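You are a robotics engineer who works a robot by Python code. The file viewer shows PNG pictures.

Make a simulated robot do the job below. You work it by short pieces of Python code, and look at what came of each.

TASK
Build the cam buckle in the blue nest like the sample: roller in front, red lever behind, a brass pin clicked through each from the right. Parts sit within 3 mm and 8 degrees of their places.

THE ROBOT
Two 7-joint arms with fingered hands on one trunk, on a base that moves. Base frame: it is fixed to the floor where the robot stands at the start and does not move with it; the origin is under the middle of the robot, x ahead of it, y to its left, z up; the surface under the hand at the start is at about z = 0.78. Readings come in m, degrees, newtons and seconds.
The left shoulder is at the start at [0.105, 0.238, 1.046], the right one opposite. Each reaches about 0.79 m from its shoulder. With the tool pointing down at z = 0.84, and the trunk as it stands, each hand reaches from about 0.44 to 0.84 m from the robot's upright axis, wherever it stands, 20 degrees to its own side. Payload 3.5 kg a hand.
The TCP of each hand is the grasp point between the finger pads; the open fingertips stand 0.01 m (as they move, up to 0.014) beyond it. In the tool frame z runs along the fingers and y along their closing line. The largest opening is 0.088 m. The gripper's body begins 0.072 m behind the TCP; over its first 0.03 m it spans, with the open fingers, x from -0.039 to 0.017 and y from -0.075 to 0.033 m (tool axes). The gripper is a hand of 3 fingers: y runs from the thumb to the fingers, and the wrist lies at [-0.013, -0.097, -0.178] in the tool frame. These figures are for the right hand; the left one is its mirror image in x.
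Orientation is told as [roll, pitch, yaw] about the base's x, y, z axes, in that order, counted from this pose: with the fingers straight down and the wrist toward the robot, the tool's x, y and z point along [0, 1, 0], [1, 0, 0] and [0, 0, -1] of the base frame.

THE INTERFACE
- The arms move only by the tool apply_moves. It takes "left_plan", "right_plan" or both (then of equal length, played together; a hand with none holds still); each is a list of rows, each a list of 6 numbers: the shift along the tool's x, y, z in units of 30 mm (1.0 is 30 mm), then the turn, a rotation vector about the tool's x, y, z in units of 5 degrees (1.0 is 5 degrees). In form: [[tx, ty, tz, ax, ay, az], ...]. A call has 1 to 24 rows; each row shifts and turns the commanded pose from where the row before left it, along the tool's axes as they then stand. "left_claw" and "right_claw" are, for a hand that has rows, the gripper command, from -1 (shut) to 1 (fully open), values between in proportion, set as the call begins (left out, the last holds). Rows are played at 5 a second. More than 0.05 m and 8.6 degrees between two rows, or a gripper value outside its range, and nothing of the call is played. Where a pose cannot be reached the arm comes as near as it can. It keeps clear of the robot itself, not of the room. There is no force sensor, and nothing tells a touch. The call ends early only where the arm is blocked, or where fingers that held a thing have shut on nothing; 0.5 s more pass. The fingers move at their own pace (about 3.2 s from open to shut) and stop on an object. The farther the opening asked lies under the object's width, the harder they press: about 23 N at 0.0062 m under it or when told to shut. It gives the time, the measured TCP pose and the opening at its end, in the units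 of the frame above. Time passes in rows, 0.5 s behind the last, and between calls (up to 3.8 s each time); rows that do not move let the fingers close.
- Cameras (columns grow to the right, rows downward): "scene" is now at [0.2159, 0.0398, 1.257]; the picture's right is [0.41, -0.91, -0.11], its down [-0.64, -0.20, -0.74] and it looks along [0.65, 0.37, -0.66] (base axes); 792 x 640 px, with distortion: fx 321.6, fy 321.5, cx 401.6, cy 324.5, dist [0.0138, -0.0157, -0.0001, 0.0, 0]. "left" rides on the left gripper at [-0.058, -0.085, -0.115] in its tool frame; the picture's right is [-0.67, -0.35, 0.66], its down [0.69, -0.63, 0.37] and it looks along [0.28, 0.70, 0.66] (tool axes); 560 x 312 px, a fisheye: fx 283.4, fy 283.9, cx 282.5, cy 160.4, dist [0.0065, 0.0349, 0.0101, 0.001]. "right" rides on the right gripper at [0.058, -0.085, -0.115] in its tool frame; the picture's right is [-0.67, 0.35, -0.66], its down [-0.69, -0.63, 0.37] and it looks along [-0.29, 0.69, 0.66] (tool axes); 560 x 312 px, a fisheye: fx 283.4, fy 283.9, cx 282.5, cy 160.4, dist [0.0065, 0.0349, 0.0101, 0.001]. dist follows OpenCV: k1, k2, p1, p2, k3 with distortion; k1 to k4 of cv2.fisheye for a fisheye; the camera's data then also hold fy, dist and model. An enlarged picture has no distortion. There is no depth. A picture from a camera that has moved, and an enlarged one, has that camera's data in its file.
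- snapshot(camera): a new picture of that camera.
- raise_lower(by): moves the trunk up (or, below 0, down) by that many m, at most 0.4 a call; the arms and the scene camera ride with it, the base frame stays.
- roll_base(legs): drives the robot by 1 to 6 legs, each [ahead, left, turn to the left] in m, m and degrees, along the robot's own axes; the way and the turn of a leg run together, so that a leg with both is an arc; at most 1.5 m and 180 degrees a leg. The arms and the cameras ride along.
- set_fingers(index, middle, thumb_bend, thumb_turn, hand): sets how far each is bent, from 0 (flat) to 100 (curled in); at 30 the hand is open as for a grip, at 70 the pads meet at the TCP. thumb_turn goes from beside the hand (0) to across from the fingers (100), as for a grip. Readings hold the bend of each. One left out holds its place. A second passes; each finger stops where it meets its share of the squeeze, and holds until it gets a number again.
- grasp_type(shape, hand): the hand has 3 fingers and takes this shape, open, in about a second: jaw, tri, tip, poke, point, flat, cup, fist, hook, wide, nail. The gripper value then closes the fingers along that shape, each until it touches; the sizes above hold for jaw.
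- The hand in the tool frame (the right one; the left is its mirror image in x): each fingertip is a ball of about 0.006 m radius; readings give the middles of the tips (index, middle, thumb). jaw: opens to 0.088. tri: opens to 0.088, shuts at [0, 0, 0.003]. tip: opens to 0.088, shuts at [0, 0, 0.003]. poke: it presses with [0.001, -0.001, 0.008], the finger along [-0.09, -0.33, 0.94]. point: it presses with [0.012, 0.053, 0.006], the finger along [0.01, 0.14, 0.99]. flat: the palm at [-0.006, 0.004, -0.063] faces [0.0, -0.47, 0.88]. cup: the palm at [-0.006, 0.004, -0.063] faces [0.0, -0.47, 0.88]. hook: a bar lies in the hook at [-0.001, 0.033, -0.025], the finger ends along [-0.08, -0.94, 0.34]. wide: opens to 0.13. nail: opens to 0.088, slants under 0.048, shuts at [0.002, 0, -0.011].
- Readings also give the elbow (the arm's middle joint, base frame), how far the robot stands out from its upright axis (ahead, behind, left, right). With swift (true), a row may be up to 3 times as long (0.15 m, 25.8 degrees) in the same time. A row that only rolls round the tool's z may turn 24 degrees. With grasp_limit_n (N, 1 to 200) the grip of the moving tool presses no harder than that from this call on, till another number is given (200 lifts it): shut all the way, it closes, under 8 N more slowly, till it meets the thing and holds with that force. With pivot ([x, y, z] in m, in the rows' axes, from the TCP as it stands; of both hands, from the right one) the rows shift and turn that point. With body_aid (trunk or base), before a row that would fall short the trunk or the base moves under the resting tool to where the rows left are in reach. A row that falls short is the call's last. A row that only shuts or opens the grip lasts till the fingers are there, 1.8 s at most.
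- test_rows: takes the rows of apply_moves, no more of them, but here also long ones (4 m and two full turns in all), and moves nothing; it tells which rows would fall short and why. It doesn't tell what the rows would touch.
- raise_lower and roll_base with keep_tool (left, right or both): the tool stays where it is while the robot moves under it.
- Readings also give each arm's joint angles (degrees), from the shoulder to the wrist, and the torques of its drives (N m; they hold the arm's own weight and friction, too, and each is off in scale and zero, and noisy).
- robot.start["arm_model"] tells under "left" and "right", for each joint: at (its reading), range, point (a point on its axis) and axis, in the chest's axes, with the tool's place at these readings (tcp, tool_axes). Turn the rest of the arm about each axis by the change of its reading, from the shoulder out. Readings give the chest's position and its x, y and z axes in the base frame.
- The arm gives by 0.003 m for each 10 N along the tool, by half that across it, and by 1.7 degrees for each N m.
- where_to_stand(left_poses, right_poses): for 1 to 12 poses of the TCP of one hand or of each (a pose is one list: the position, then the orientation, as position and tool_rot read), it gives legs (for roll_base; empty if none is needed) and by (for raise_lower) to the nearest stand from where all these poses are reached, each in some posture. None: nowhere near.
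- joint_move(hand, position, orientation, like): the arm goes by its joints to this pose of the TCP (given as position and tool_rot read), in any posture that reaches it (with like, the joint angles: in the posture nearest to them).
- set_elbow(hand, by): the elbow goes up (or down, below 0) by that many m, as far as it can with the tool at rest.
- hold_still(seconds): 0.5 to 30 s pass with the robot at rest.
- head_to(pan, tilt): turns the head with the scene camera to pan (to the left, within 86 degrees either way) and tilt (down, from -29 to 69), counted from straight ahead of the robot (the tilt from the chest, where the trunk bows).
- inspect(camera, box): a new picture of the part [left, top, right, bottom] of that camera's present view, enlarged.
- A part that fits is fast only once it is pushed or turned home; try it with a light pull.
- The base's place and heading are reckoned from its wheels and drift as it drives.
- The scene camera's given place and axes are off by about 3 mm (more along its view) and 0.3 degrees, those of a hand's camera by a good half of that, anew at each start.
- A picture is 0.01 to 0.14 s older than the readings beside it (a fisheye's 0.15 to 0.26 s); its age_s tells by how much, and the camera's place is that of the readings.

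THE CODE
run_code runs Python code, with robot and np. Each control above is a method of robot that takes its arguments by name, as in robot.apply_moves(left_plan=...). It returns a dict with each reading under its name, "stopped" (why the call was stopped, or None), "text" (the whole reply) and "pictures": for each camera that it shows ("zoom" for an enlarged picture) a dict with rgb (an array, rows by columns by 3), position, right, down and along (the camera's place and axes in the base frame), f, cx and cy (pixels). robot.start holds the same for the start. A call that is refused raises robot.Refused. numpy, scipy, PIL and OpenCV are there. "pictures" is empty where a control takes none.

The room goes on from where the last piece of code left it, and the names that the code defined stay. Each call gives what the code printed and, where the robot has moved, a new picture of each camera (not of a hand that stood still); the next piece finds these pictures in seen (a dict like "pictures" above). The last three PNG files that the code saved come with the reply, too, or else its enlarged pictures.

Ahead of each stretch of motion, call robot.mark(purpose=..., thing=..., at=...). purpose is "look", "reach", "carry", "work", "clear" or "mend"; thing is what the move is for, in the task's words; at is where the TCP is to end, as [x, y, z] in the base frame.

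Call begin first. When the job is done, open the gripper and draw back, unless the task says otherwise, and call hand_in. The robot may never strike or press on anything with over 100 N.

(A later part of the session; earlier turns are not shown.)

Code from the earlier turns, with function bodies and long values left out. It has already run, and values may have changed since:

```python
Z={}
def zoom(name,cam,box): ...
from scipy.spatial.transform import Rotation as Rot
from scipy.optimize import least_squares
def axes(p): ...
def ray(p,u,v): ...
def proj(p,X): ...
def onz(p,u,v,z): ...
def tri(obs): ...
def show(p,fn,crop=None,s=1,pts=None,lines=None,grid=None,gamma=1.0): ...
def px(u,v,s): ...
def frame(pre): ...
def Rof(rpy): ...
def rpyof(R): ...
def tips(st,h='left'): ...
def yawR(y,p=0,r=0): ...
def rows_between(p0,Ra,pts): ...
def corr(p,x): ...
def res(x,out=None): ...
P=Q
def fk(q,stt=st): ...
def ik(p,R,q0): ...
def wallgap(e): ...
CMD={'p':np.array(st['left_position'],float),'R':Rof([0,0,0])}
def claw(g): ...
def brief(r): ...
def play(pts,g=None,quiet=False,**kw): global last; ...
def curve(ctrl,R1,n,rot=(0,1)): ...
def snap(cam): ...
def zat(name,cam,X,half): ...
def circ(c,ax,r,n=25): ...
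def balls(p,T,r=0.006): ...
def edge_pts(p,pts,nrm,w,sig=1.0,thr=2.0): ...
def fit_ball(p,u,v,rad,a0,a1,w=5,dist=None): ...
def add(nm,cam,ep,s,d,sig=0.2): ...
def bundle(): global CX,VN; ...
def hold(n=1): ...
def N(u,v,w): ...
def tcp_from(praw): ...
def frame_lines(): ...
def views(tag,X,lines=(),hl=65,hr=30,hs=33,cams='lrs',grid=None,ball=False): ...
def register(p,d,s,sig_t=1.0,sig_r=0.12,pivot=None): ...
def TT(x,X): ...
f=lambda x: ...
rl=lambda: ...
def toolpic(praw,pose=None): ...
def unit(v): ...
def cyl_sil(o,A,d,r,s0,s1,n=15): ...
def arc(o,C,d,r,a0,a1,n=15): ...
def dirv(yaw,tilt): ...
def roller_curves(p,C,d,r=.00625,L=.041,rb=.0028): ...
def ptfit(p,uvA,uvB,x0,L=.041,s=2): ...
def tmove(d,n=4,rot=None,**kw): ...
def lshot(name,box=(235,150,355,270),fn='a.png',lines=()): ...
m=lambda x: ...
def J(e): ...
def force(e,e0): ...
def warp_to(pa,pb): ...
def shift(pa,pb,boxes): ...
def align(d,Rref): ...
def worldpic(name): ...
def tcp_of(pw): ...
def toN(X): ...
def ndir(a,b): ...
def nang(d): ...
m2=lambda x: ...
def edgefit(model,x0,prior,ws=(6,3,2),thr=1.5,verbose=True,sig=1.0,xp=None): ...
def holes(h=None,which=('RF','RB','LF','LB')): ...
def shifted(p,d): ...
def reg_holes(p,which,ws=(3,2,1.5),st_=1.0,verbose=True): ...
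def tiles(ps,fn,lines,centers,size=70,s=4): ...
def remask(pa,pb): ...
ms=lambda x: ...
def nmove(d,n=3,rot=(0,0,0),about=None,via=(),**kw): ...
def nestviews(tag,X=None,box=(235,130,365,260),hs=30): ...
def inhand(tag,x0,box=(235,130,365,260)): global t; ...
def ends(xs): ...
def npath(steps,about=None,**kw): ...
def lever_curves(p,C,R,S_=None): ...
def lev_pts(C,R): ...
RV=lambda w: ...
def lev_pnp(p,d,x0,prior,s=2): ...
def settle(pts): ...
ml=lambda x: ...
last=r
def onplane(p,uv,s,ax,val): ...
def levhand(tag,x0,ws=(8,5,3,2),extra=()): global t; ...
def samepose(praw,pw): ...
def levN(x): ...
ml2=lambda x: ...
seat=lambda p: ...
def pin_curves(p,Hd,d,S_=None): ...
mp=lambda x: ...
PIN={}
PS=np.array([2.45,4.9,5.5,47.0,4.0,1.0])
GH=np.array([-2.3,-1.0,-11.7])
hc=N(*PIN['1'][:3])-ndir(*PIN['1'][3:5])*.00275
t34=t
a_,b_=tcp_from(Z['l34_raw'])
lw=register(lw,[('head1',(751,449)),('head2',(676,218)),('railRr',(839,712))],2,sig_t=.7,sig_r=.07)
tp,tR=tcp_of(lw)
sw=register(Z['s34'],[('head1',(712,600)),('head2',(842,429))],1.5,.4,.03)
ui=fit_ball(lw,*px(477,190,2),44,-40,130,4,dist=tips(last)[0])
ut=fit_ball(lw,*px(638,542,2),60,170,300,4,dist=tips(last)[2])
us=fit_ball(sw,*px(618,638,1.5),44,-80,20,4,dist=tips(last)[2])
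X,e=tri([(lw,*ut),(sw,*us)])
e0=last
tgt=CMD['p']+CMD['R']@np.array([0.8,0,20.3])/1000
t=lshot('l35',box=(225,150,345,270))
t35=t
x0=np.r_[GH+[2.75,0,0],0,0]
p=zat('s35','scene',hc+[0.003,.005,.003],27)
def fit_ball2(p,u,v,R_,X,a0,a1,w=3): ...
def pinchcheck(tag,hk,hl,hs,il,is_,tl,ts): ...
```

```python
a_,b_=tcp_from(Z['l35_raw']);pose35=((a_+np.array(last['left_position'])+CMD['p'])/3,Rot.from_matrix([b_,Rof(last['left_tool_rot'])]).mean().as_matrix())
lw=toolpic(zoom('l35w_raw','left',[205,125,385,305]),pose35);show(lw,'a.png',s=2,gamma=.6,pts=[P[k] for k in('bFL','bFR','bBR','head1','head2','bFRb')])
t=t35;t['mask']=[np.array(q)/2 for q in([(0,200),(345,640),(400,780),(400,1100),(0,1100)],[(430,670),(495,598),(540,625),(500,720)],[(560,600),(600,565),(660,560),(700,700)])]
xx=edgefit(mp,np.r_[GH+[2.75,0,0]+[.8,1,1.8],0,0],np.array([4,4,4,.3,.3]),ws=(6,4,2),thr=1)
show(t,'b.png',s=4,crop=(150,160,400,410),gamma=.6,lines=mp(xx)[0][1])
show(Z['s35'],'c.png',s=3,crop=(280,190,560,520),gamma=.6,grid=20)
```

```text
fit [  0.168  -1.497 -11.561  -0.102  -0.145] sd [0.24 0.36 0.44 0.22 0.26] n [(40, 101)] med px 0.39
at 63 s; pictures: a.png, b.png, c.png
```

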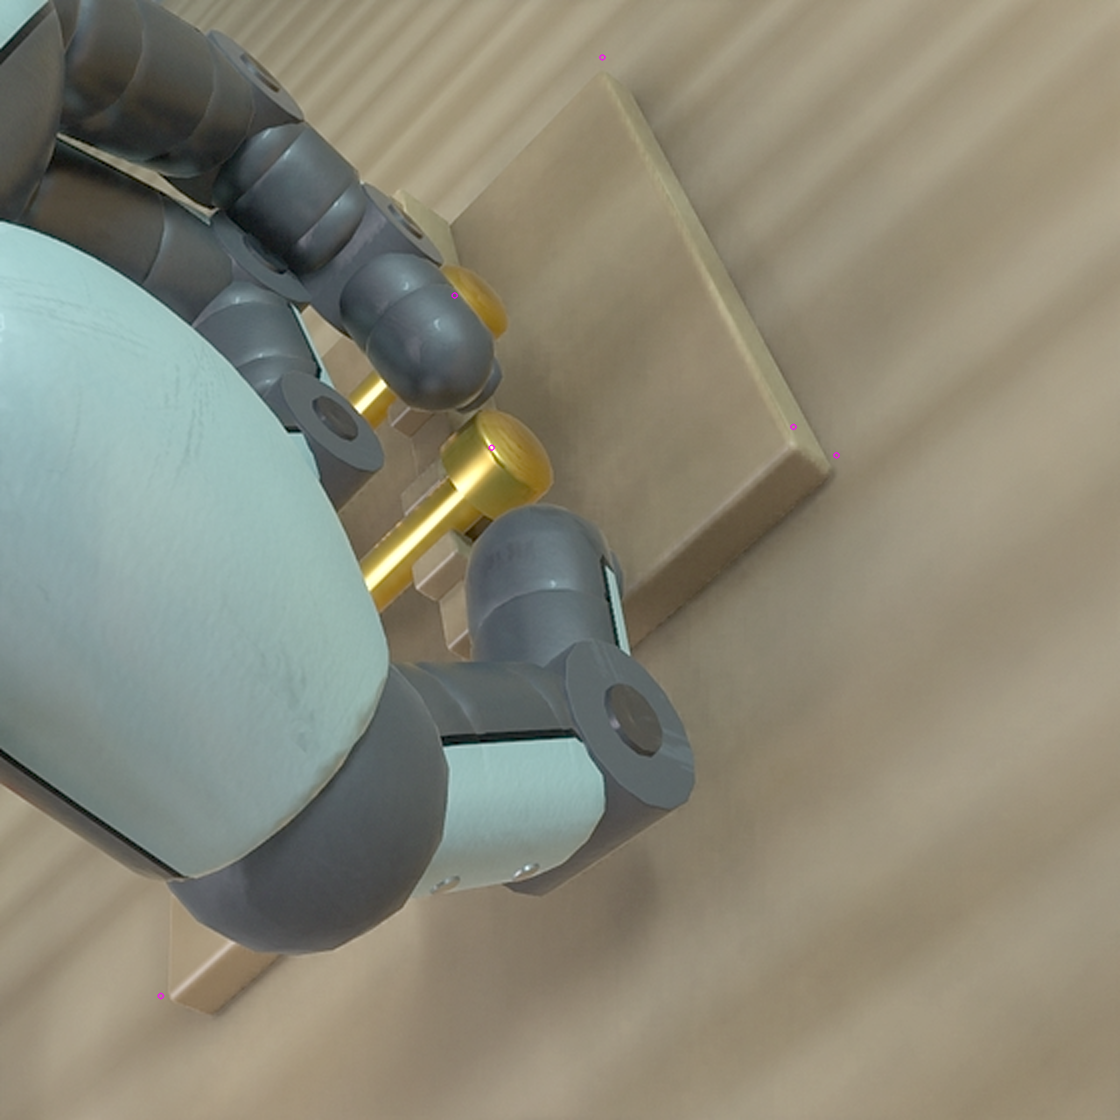

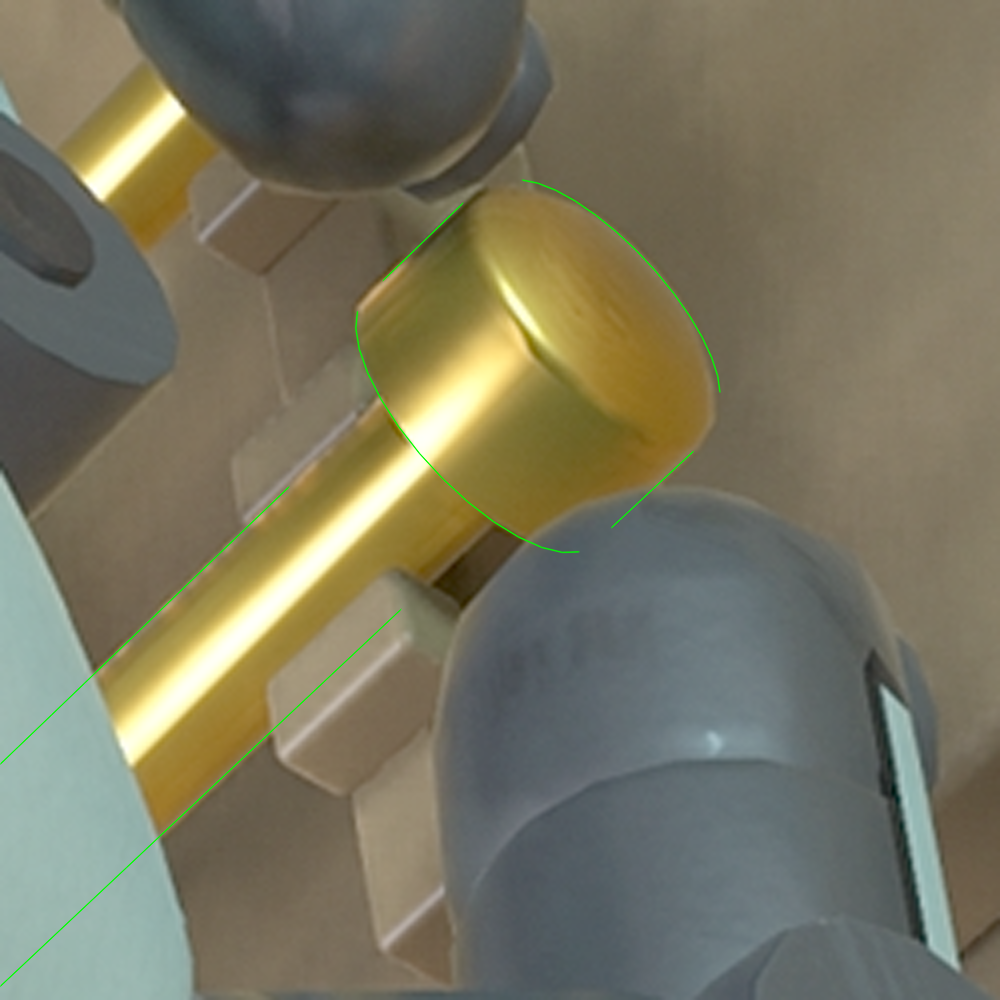

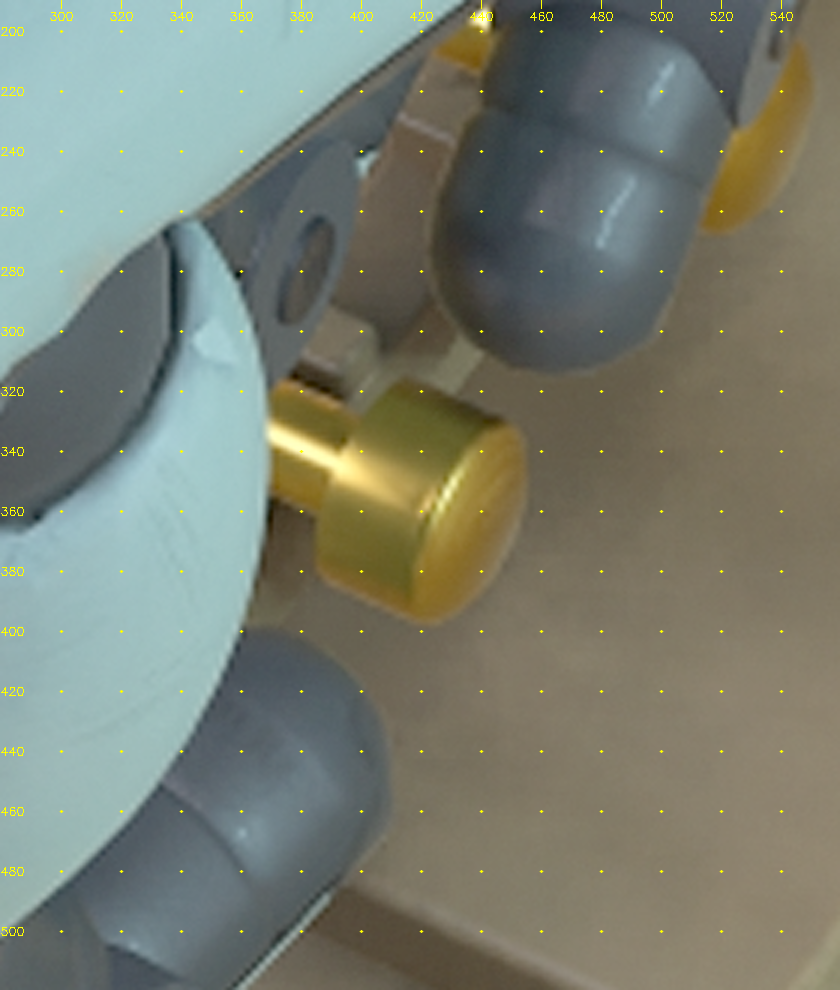

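```python
e0=last
tgt=CMD['p']+CMD['R']@np.array([0.1,0,1.6])/1000
r=play([(tgt,CMD['R'])]);print(force(last,e0))
r=play(hold(1),g=0,grasp_limit_n=6)
PB=(225,150,345,270)
t=lshot('l36',box=PB);t36=t
show(t,'a.png',s=2,gamma=.6,lines=mp(xx-[0,0,1.6,0,0])[0][1])
p=zat('s36','scene',hc+[0.003,.005,.003],27);show(p,'b.png',s=1.5,gamma=.6,pts=[P['head1'],P['head2']]);print(force(last,e0))
```

```text
stopped None t 63.6 pos [0.6712, 0.1009, 0.7868] rot [0.0, -17.0, -12.4] gap 0.0176 bend [72.0, 93.0, 50.0, 100.0]
 cmd [0.6726 0.1003 0.787 ] [ -0.   -17.   -12.26] err mm [-1.4  0.6 -0.2]
 tips [[-0.0025, 0.014, -0.0109], [0.0073, -0.0029, -0.0385], [-0.0018, -0.0148, -0.0115]] elbow [0.3614, 0.3692, 0.8757] wall 0.174
 q [44.6, 49.7, -35.3, 118.0, 41.2, -78.1, 71.9] tau [7.82, 5.67, 6.82, 2.99, -0.42, 0.28, 0.01] chest [0.1486, -0.0589, 1.0528] base [0.0954, -0.061, 0.0]
[ 0.0284  0.0103 -0.0816]
stopped None t 64.9 pos [0.6716, 0.1001, 0.7862] rot [0.1, -16.9, -12.4] gap 0.0062 bend [74.0, 95.0, 50.0, 100.0]
 cmd [0.6726 0.1003 0.787 ] [ -0.   -17.   -12.26] err mm [-1.  -0.2 -0.8]
 tips [[-0.0026, 0.0075, -0.0098], [0.0075, -0.0029, -0.0422], [-0.0018, -0.0099, -0.0112]] elbow [0.3614, 0.3692, 0.8757] wall 0.174
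 q [44.6, 49.7, -35.3, 118.0, 41.2, -78.1, 71.9] tau [7.49, 5.45, 6.37, 3.28, -0.15, 0.15, 0.03] chest [0.149, -0.059, 1.0528] base [0.0954, -0.0611, 0.0]
settled [0.673  0.0993 0.7864] [  0.02 -16.88 -12.37] -cmd [ 0.4 -1.  -0.6]
[-2.4905  0.5479  0.0314]
at 65 s; pictures: scene, left, a.png, b.png
```

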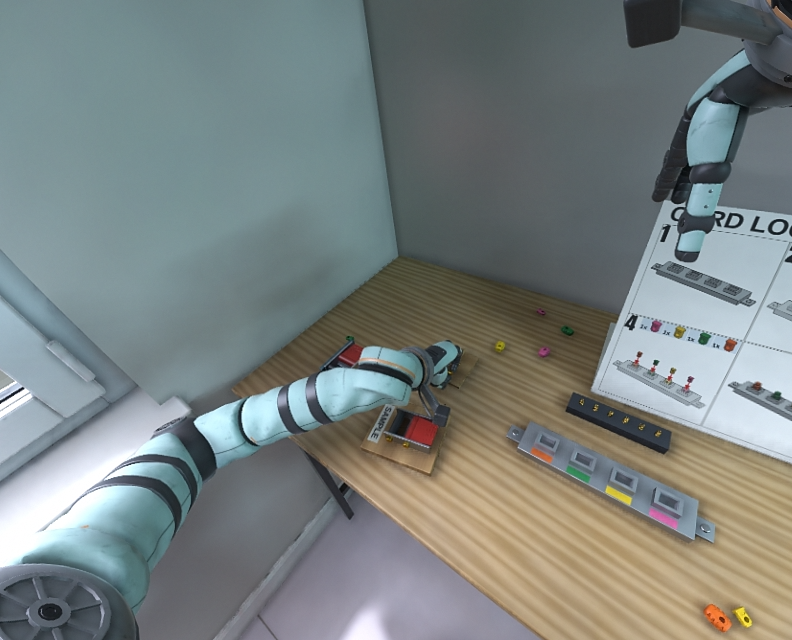

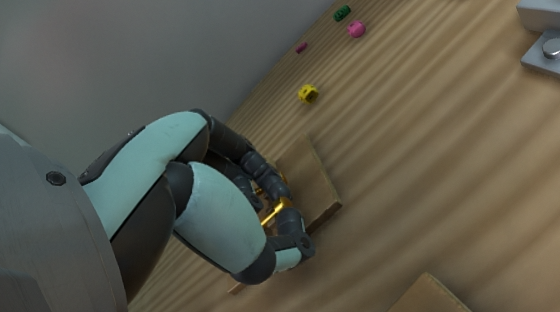

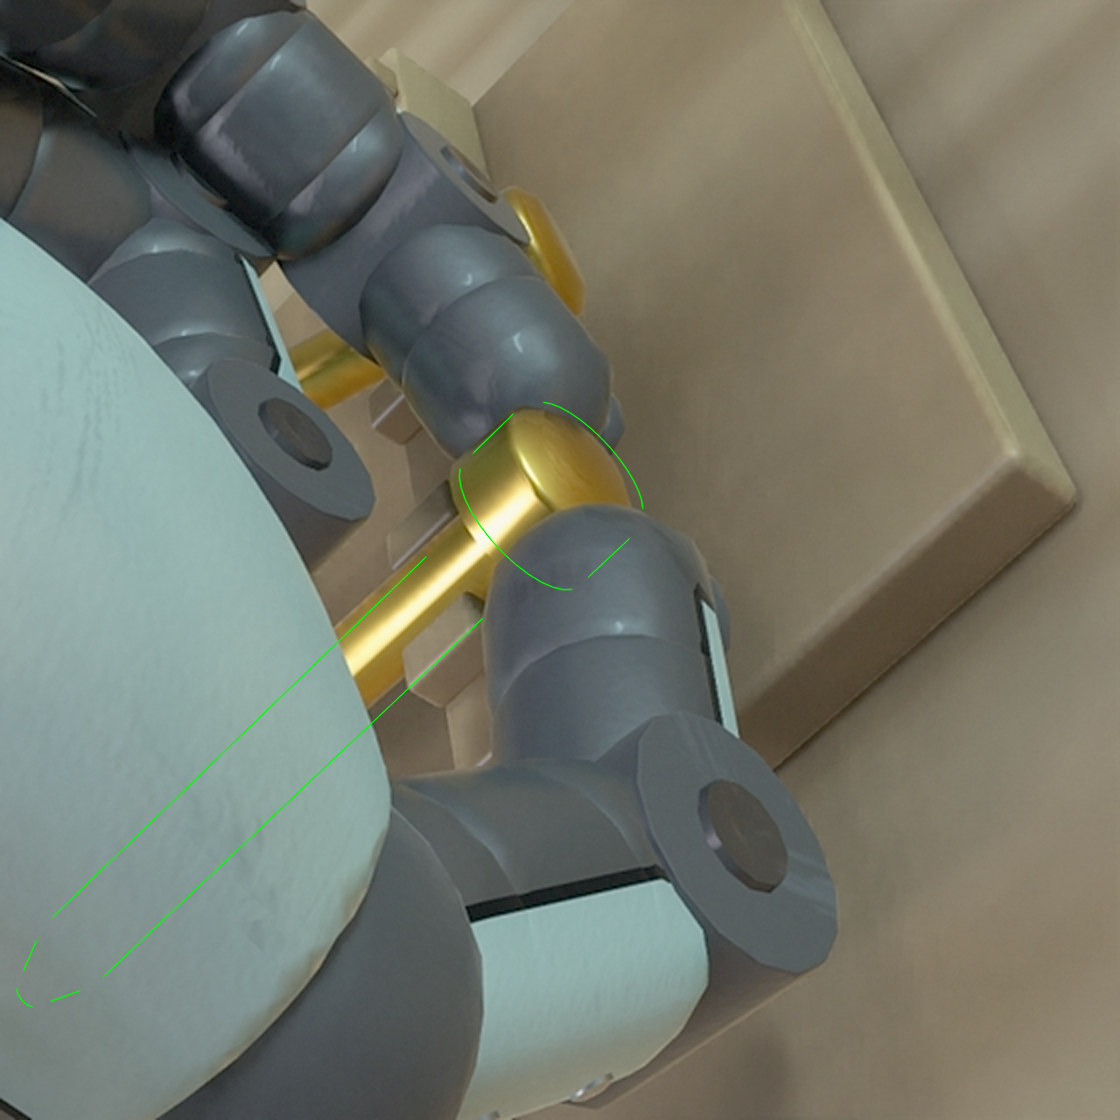

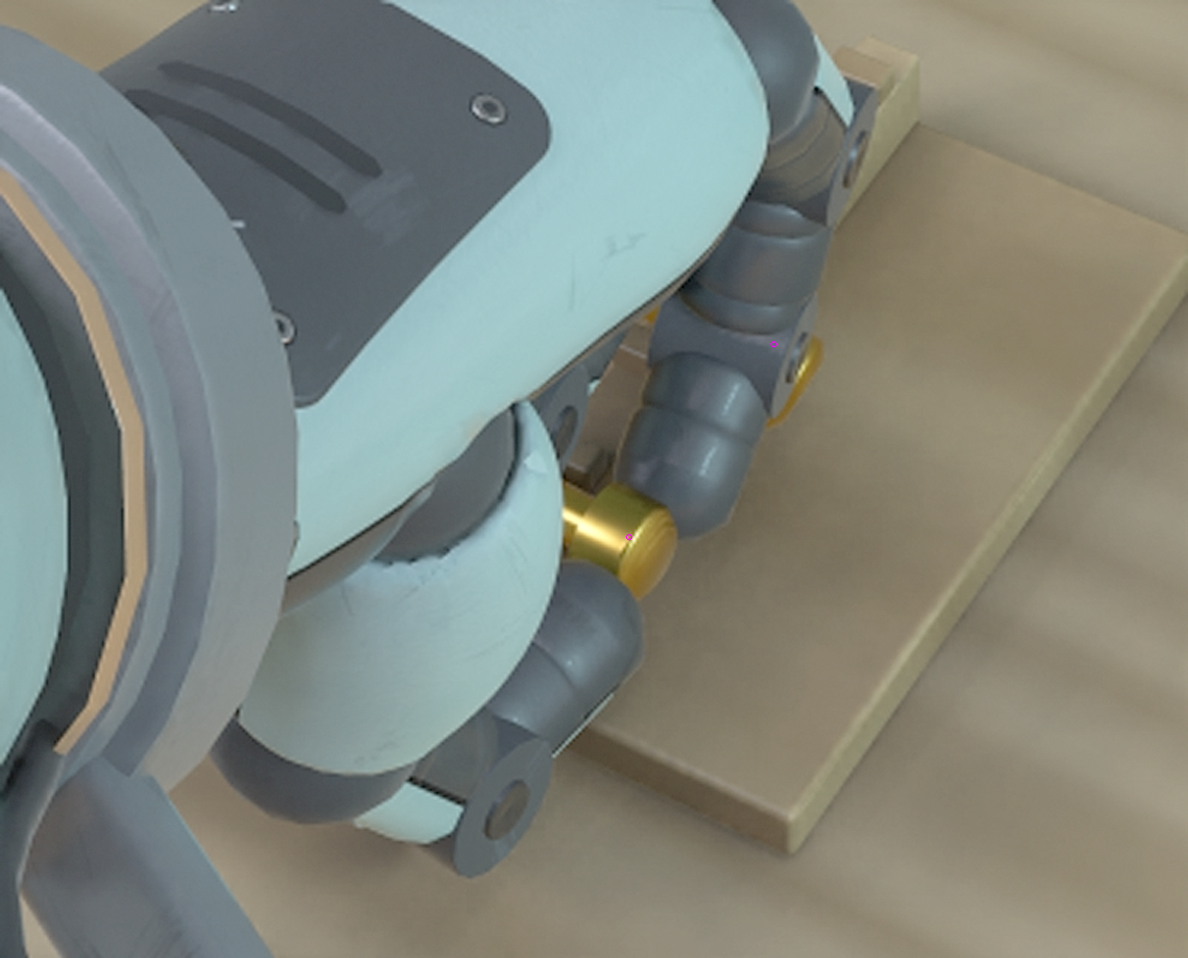

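```python
robot.mark(purpose='carry',thing='brass pin',at=[float(x) for x in N(-27,-76,-20)])
r=npath([(.3,0,1),(.6,0,2.8),(.6,0,5.5),(.6,0,9),(.6,0,12),(.6,0,13),(.6,0,13)])
t=lshot('l37',box=PB);t37=t
show(t,'a.png',s=2,gamma=.6,lines=mp(xx-[0,0,1.6,0,0])[0][1])
p=zat('s37','scene',hc+[0.003,.015,.008],33);show(p,'b.png',s=1.5,gamma=.6,pts=[P['head1'],P['head2']])
p=zat('r37','right',hc+[0.01,.02,.008],33);show(p,'c.png',s=2,gamma=.6,pts=[P['head1'],P['head2']])
```

```text
stopped None t 66.6 pos [0.6721, 0.1001, 0.7999] rot [0.0, -16.9, -12.5] gap 0.0052 bend [75.0, 100.0, 50.0, 100.0]
 cmd [0.6732 0.1002 0.8   ] [ -0.   -17.   -12.26] err mm [-1.1 -0.1 -0.1]
 tips [[-0.0027, 0.0068, -0.011], [0.0074, -0.0016, -0.0489], [-0.0024, -0.01, -0.011]] elbow [0.366, 0.3705, 0.8861] wall 0.171
 q [45.7, 50.2, -34.5, 118.8, 43.5, -79.9, 72.2] tau [8.61, 5.53, 6.87, 2.71, -0.36, 0.25, 0.0] chest [0.1485, -0.0588, 1.0528] base [0.0954, -0.061, 0.0]
settled [0.6727 0.1005 0.7993] [ -0.02 -17.04 -12.29] -cmd [-0.5  0.2 -0.7]
at 67 s; pictures: scene, left, a.png, b.png, c.png
```

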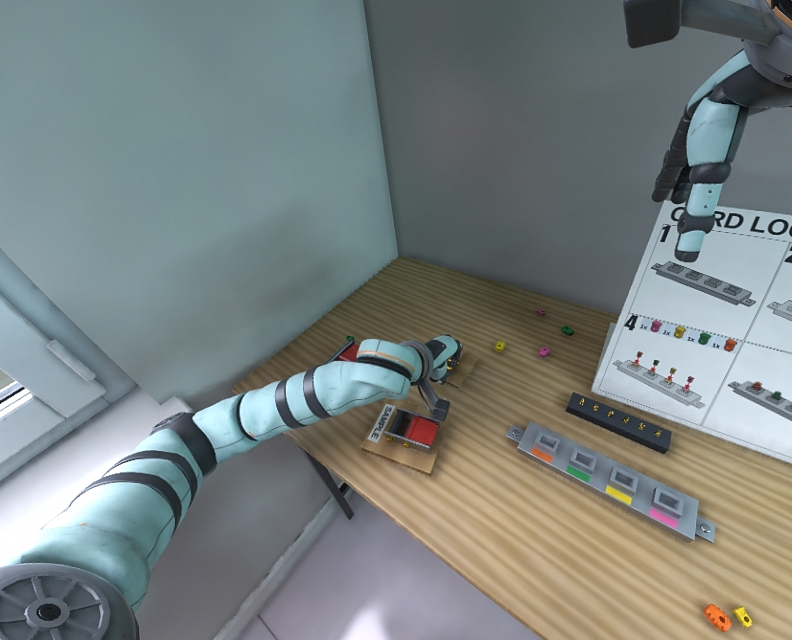

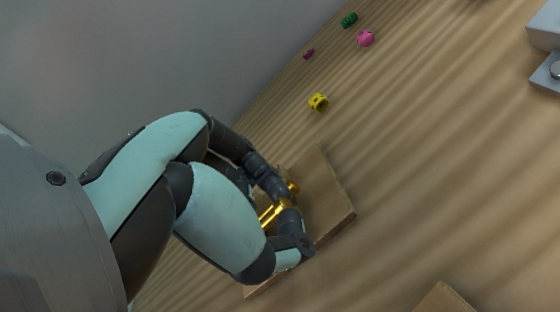

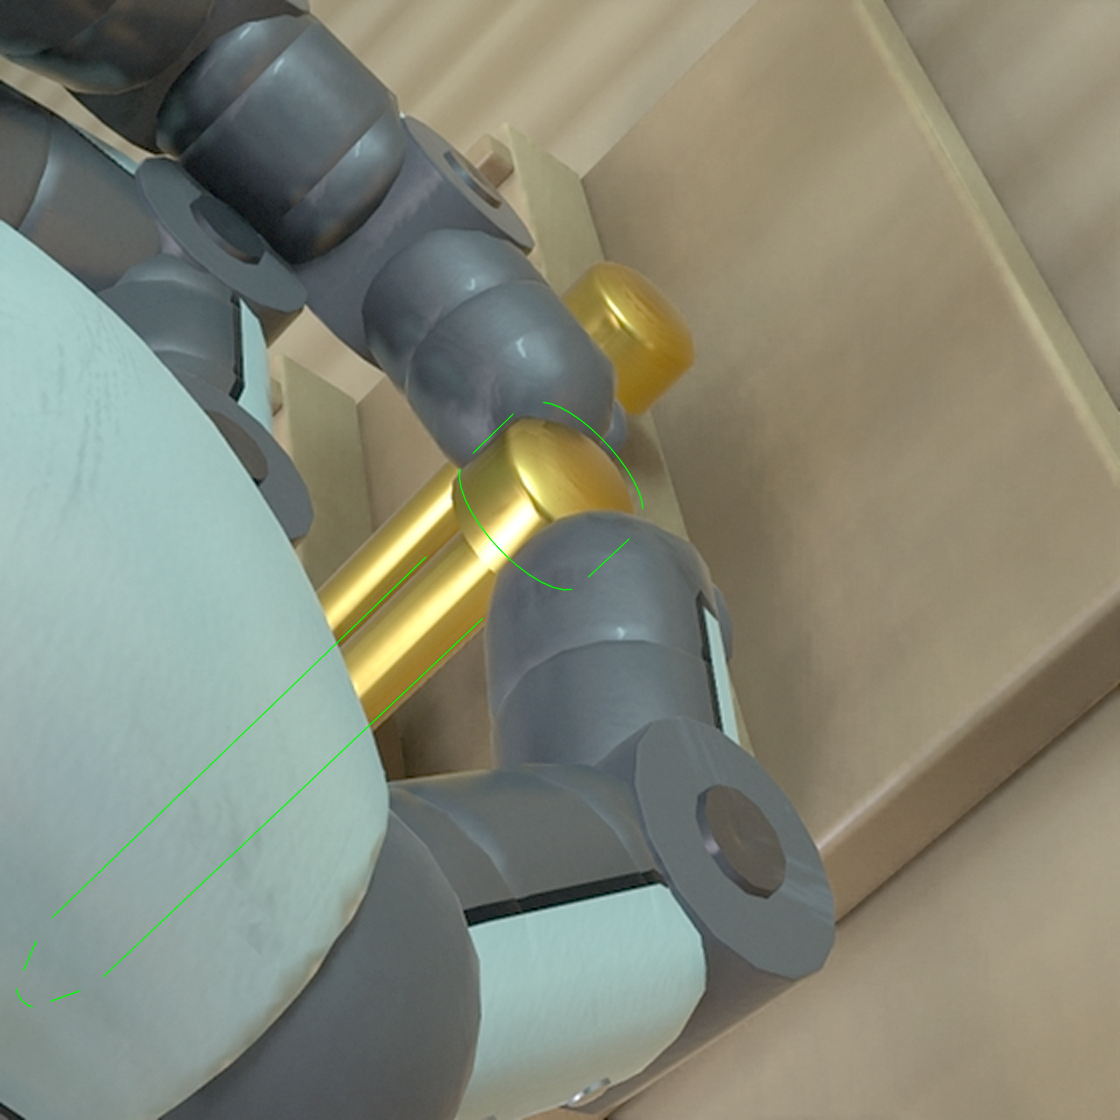

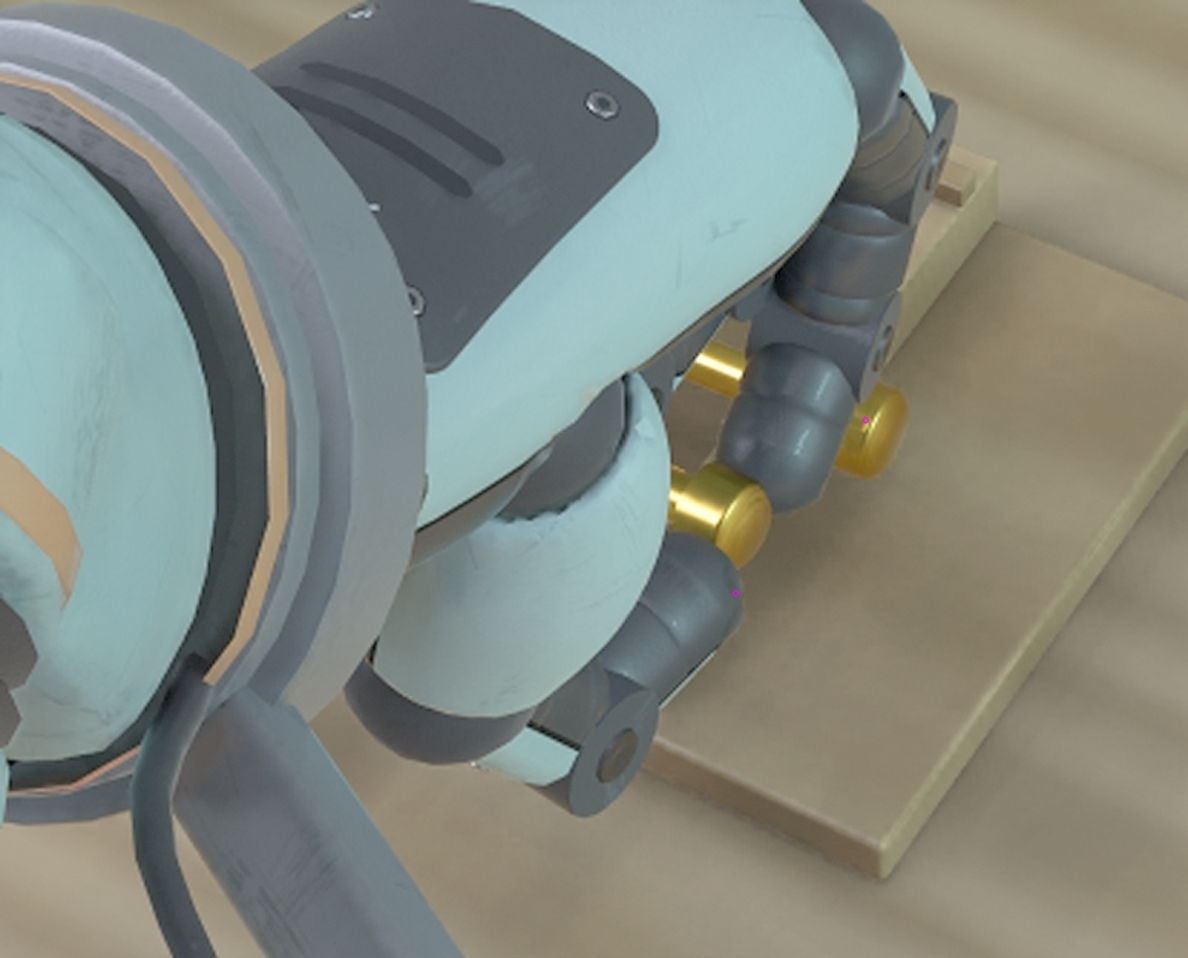

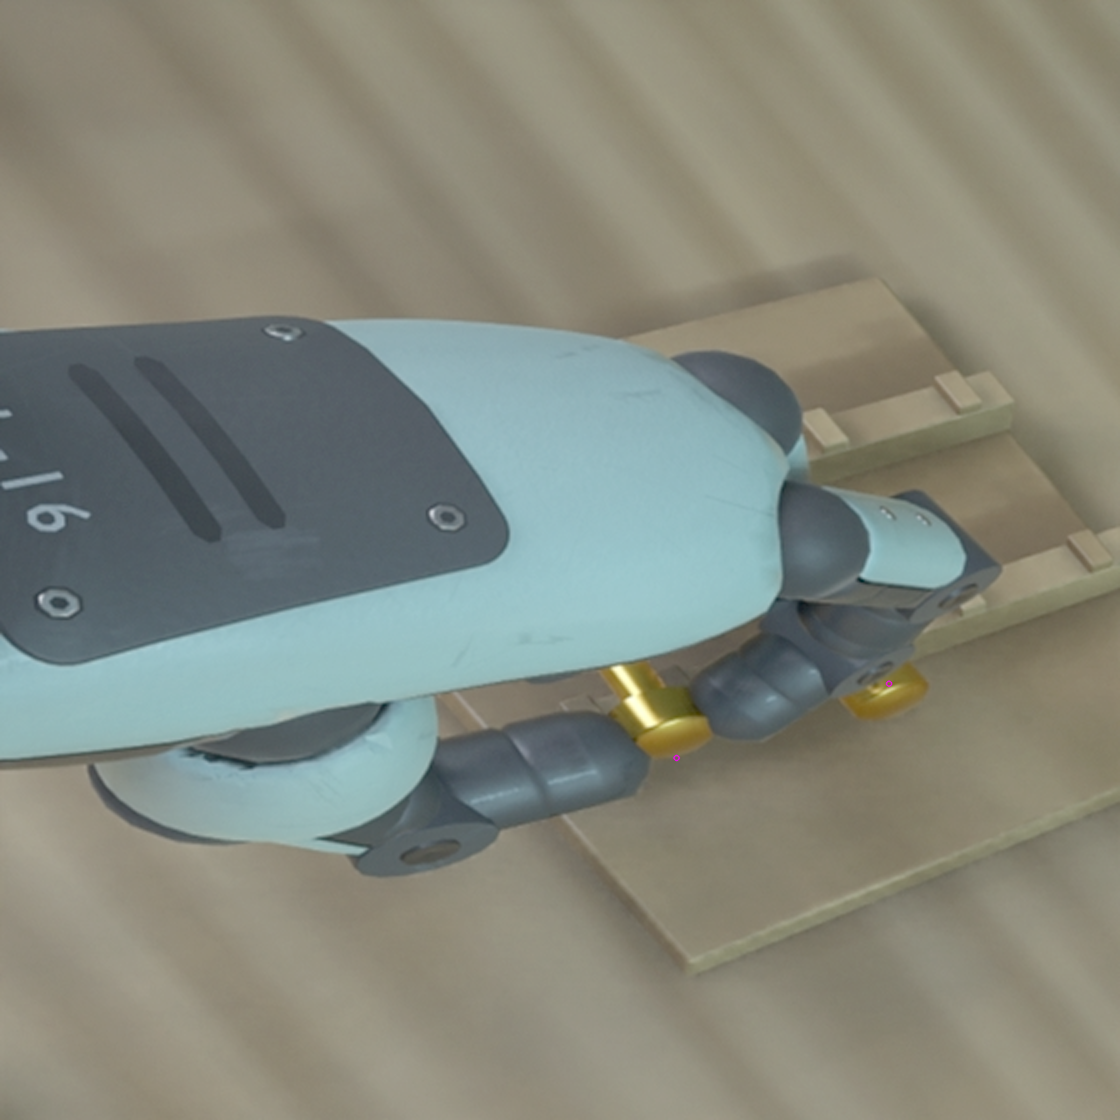

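```python
PS[2]=5.3
PM=[np.array(q)/2 for q in([(0,200),(220,400),(330,610),(365,690),(400,780),(400,1100),(0,1100)],[(478,640),(490,570),(540,520),(600,505),(660,515),(720,600),(700,800),(480,800)],[(440,440),(463,470),(520,422),(560,422),(610,460),(640,440),(600,330),(430,380)])]
t=t37;t['mask']=PM
x37=edgefit(mp,np.array([0.5,-2,-12.5,-1.5,2]),np.array([2,2,2,5,5]),ws=(7,4,3,2),thr=1)
show(t,'a.png',s=4,crop=(140,170,390,420),gamma=.7,lines=mp(x37)[0][1])
show(t,'b.png',s=4,crop=(140,170,390,420),gamma=.9)
```

```text
fit [ -0.168  -3.328 -14.867   3.231   4.082] sd [0.46 0.75 0.85 0.65 1.04] n [(22, 101)] med px 0.27
at 67 s; pictures: a.png, b.png
```

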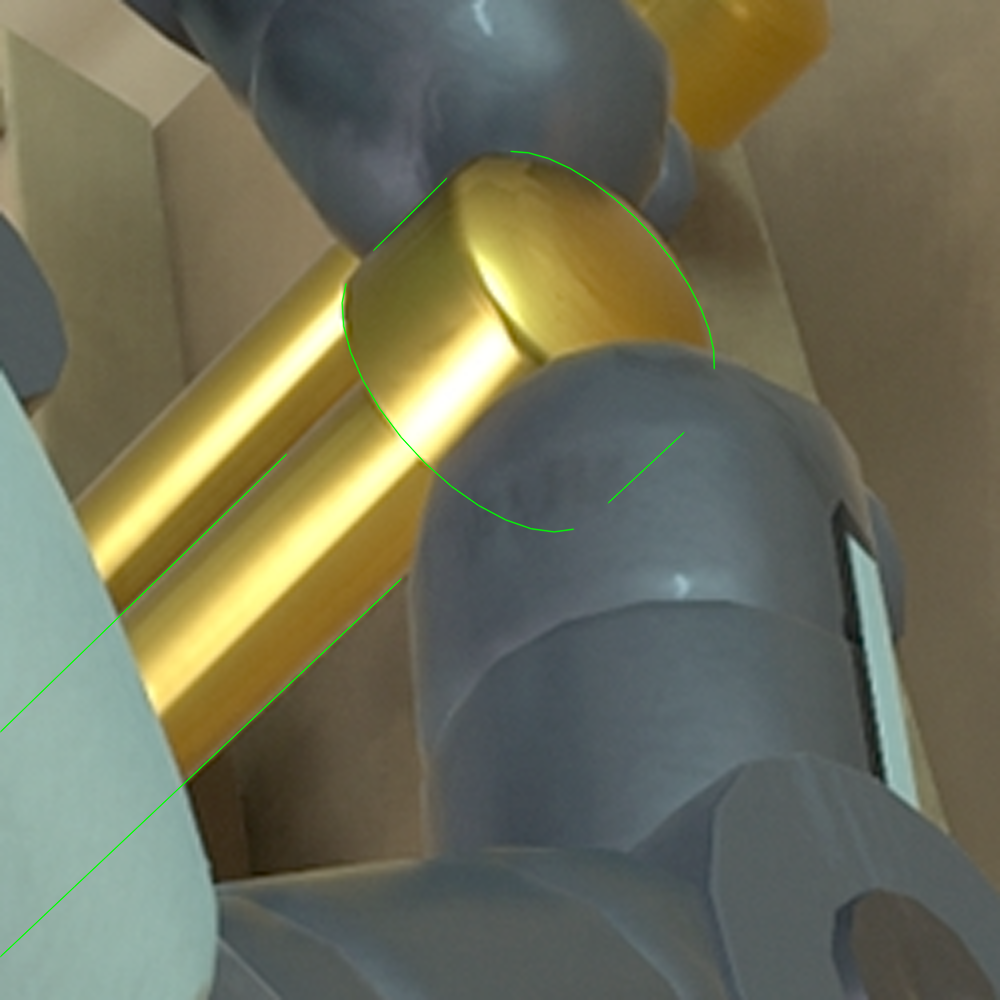

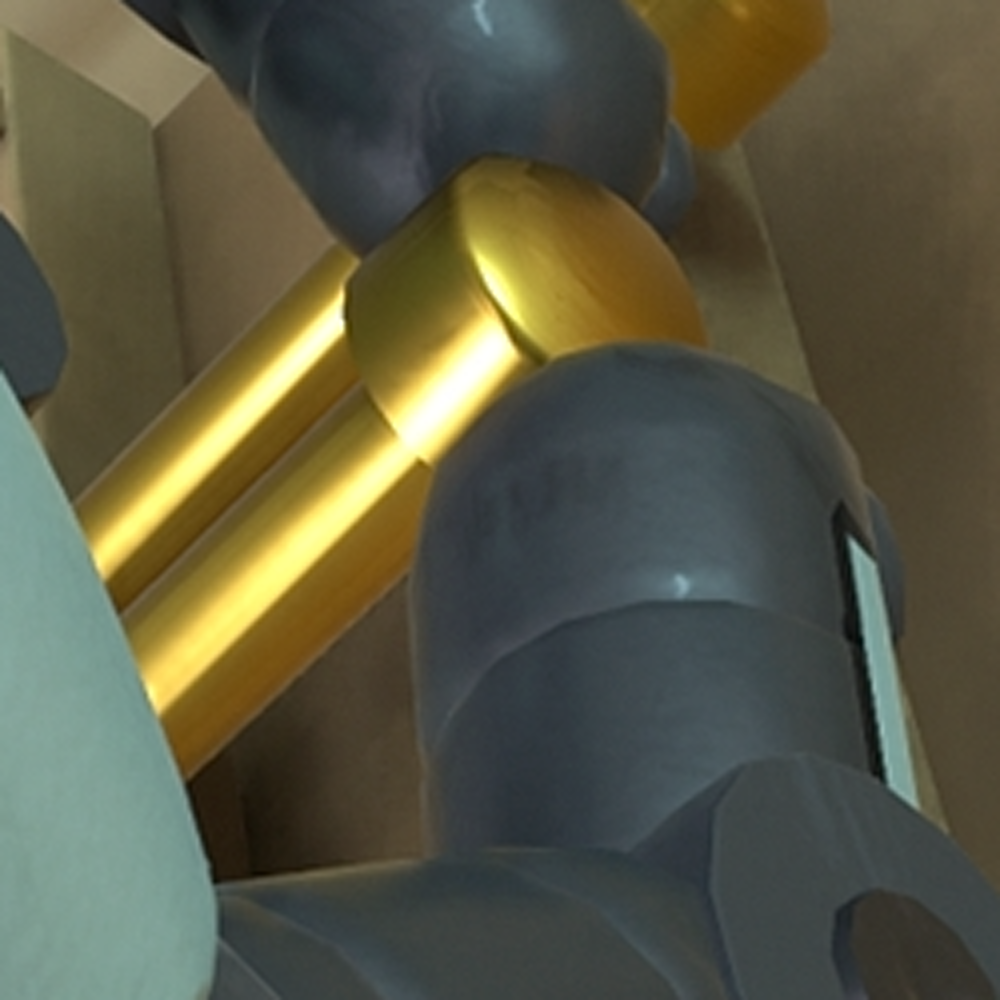

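```python
def pin_near(p,Hd,d,s0=.0035,s1=.016,n=26,S_=None):
    rs,rh,lh,L,lt,rt=(PS if S_ is None else S_)/1000;o=p['position']
    return cyl_sil(o,Hd,d,rs,s0,s1,n)+cyl_sil(o,Hd,d,rh,-lh+.0013,-.0005,8)+[arc(o,Hd,d,rh,-80,80,24),arc(o,Hd-d*lh,d,rh-.0006,110,250,18)]
mn=lambda x:[(t35,pin_near(t35,x[:3]/1000,dirv(*x[3:5]),S_=np.r_[x[5:8],PS[3:]]))]
xc=edgefit(mn,np.r_[xx[:3]+[.6,.9,1.1],0,0,PS[:3]],np.array([2,2,.1,.15,.15,.3,.3,.5]),ws=(4,3,2),thr=.7);PS[:3]=xc[5:8]
def poseavg(tag):
    a_,b_=tcp_from(Z['l'+tag+'_raw']);return (a_+np.array(last['left_position'])+CMD['p'])/3,Rot.from_matrix([b_,Rof(last['left_tool_rot'])]).mean().as_matrix()
tp,tR=poseavg('37');X=tp+tR@np.array([2,-1,-12])/1000
ps=zat('s37b','scene',X,14);pr=zat('r37b','right',X,14)
show(ps,'b.png',s=1.5,gamma=.7,lines=pin_near(ps,tp+tR@np.array([.5,-1.5,-12.5])/1000,tR@dirv(3,4)));show(pr,'c.png',s=2,gamma=.7,lines=pin_near(pr,tp+tR@np.array([.5,-1.5,-12.5])/1000,tR@dirv(3,4)))
tz=toolpic(zoom('l37z_raw','left',[252,186,302,236]));tz['mask']=remask(t37,tz)
mz=lambda x:[(tz,pin_near(tz,x[:3]/1000,dirv(*x[3:5])))]
x37=edgefit(mz,np.array([.7,-1.9,-13,3,4]),np.array([2,2,2,5,5]),ws=(9,6,4),thr=.4,sig=2);show(tz,'a.png',s=2,gamma=.7,lines=mz(x37)[0][1])
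```

```text
fit [  0.723  -0.627 -10.463   0.023   0.016   2.526   4.973   5.513] sd [0.06 0.08 0.1  0.11 0.13 0.01 0.02 0.05] n [(79, 110)] med px 0.22
fit [  0.911  -1.685 -12.85    3.619   4.843] sd [0.15 0.23 0.27 0.28 0.38] n [(59, 110)] med px 0.22
at 67 s; pictures: b.png, c.png, a.png
```

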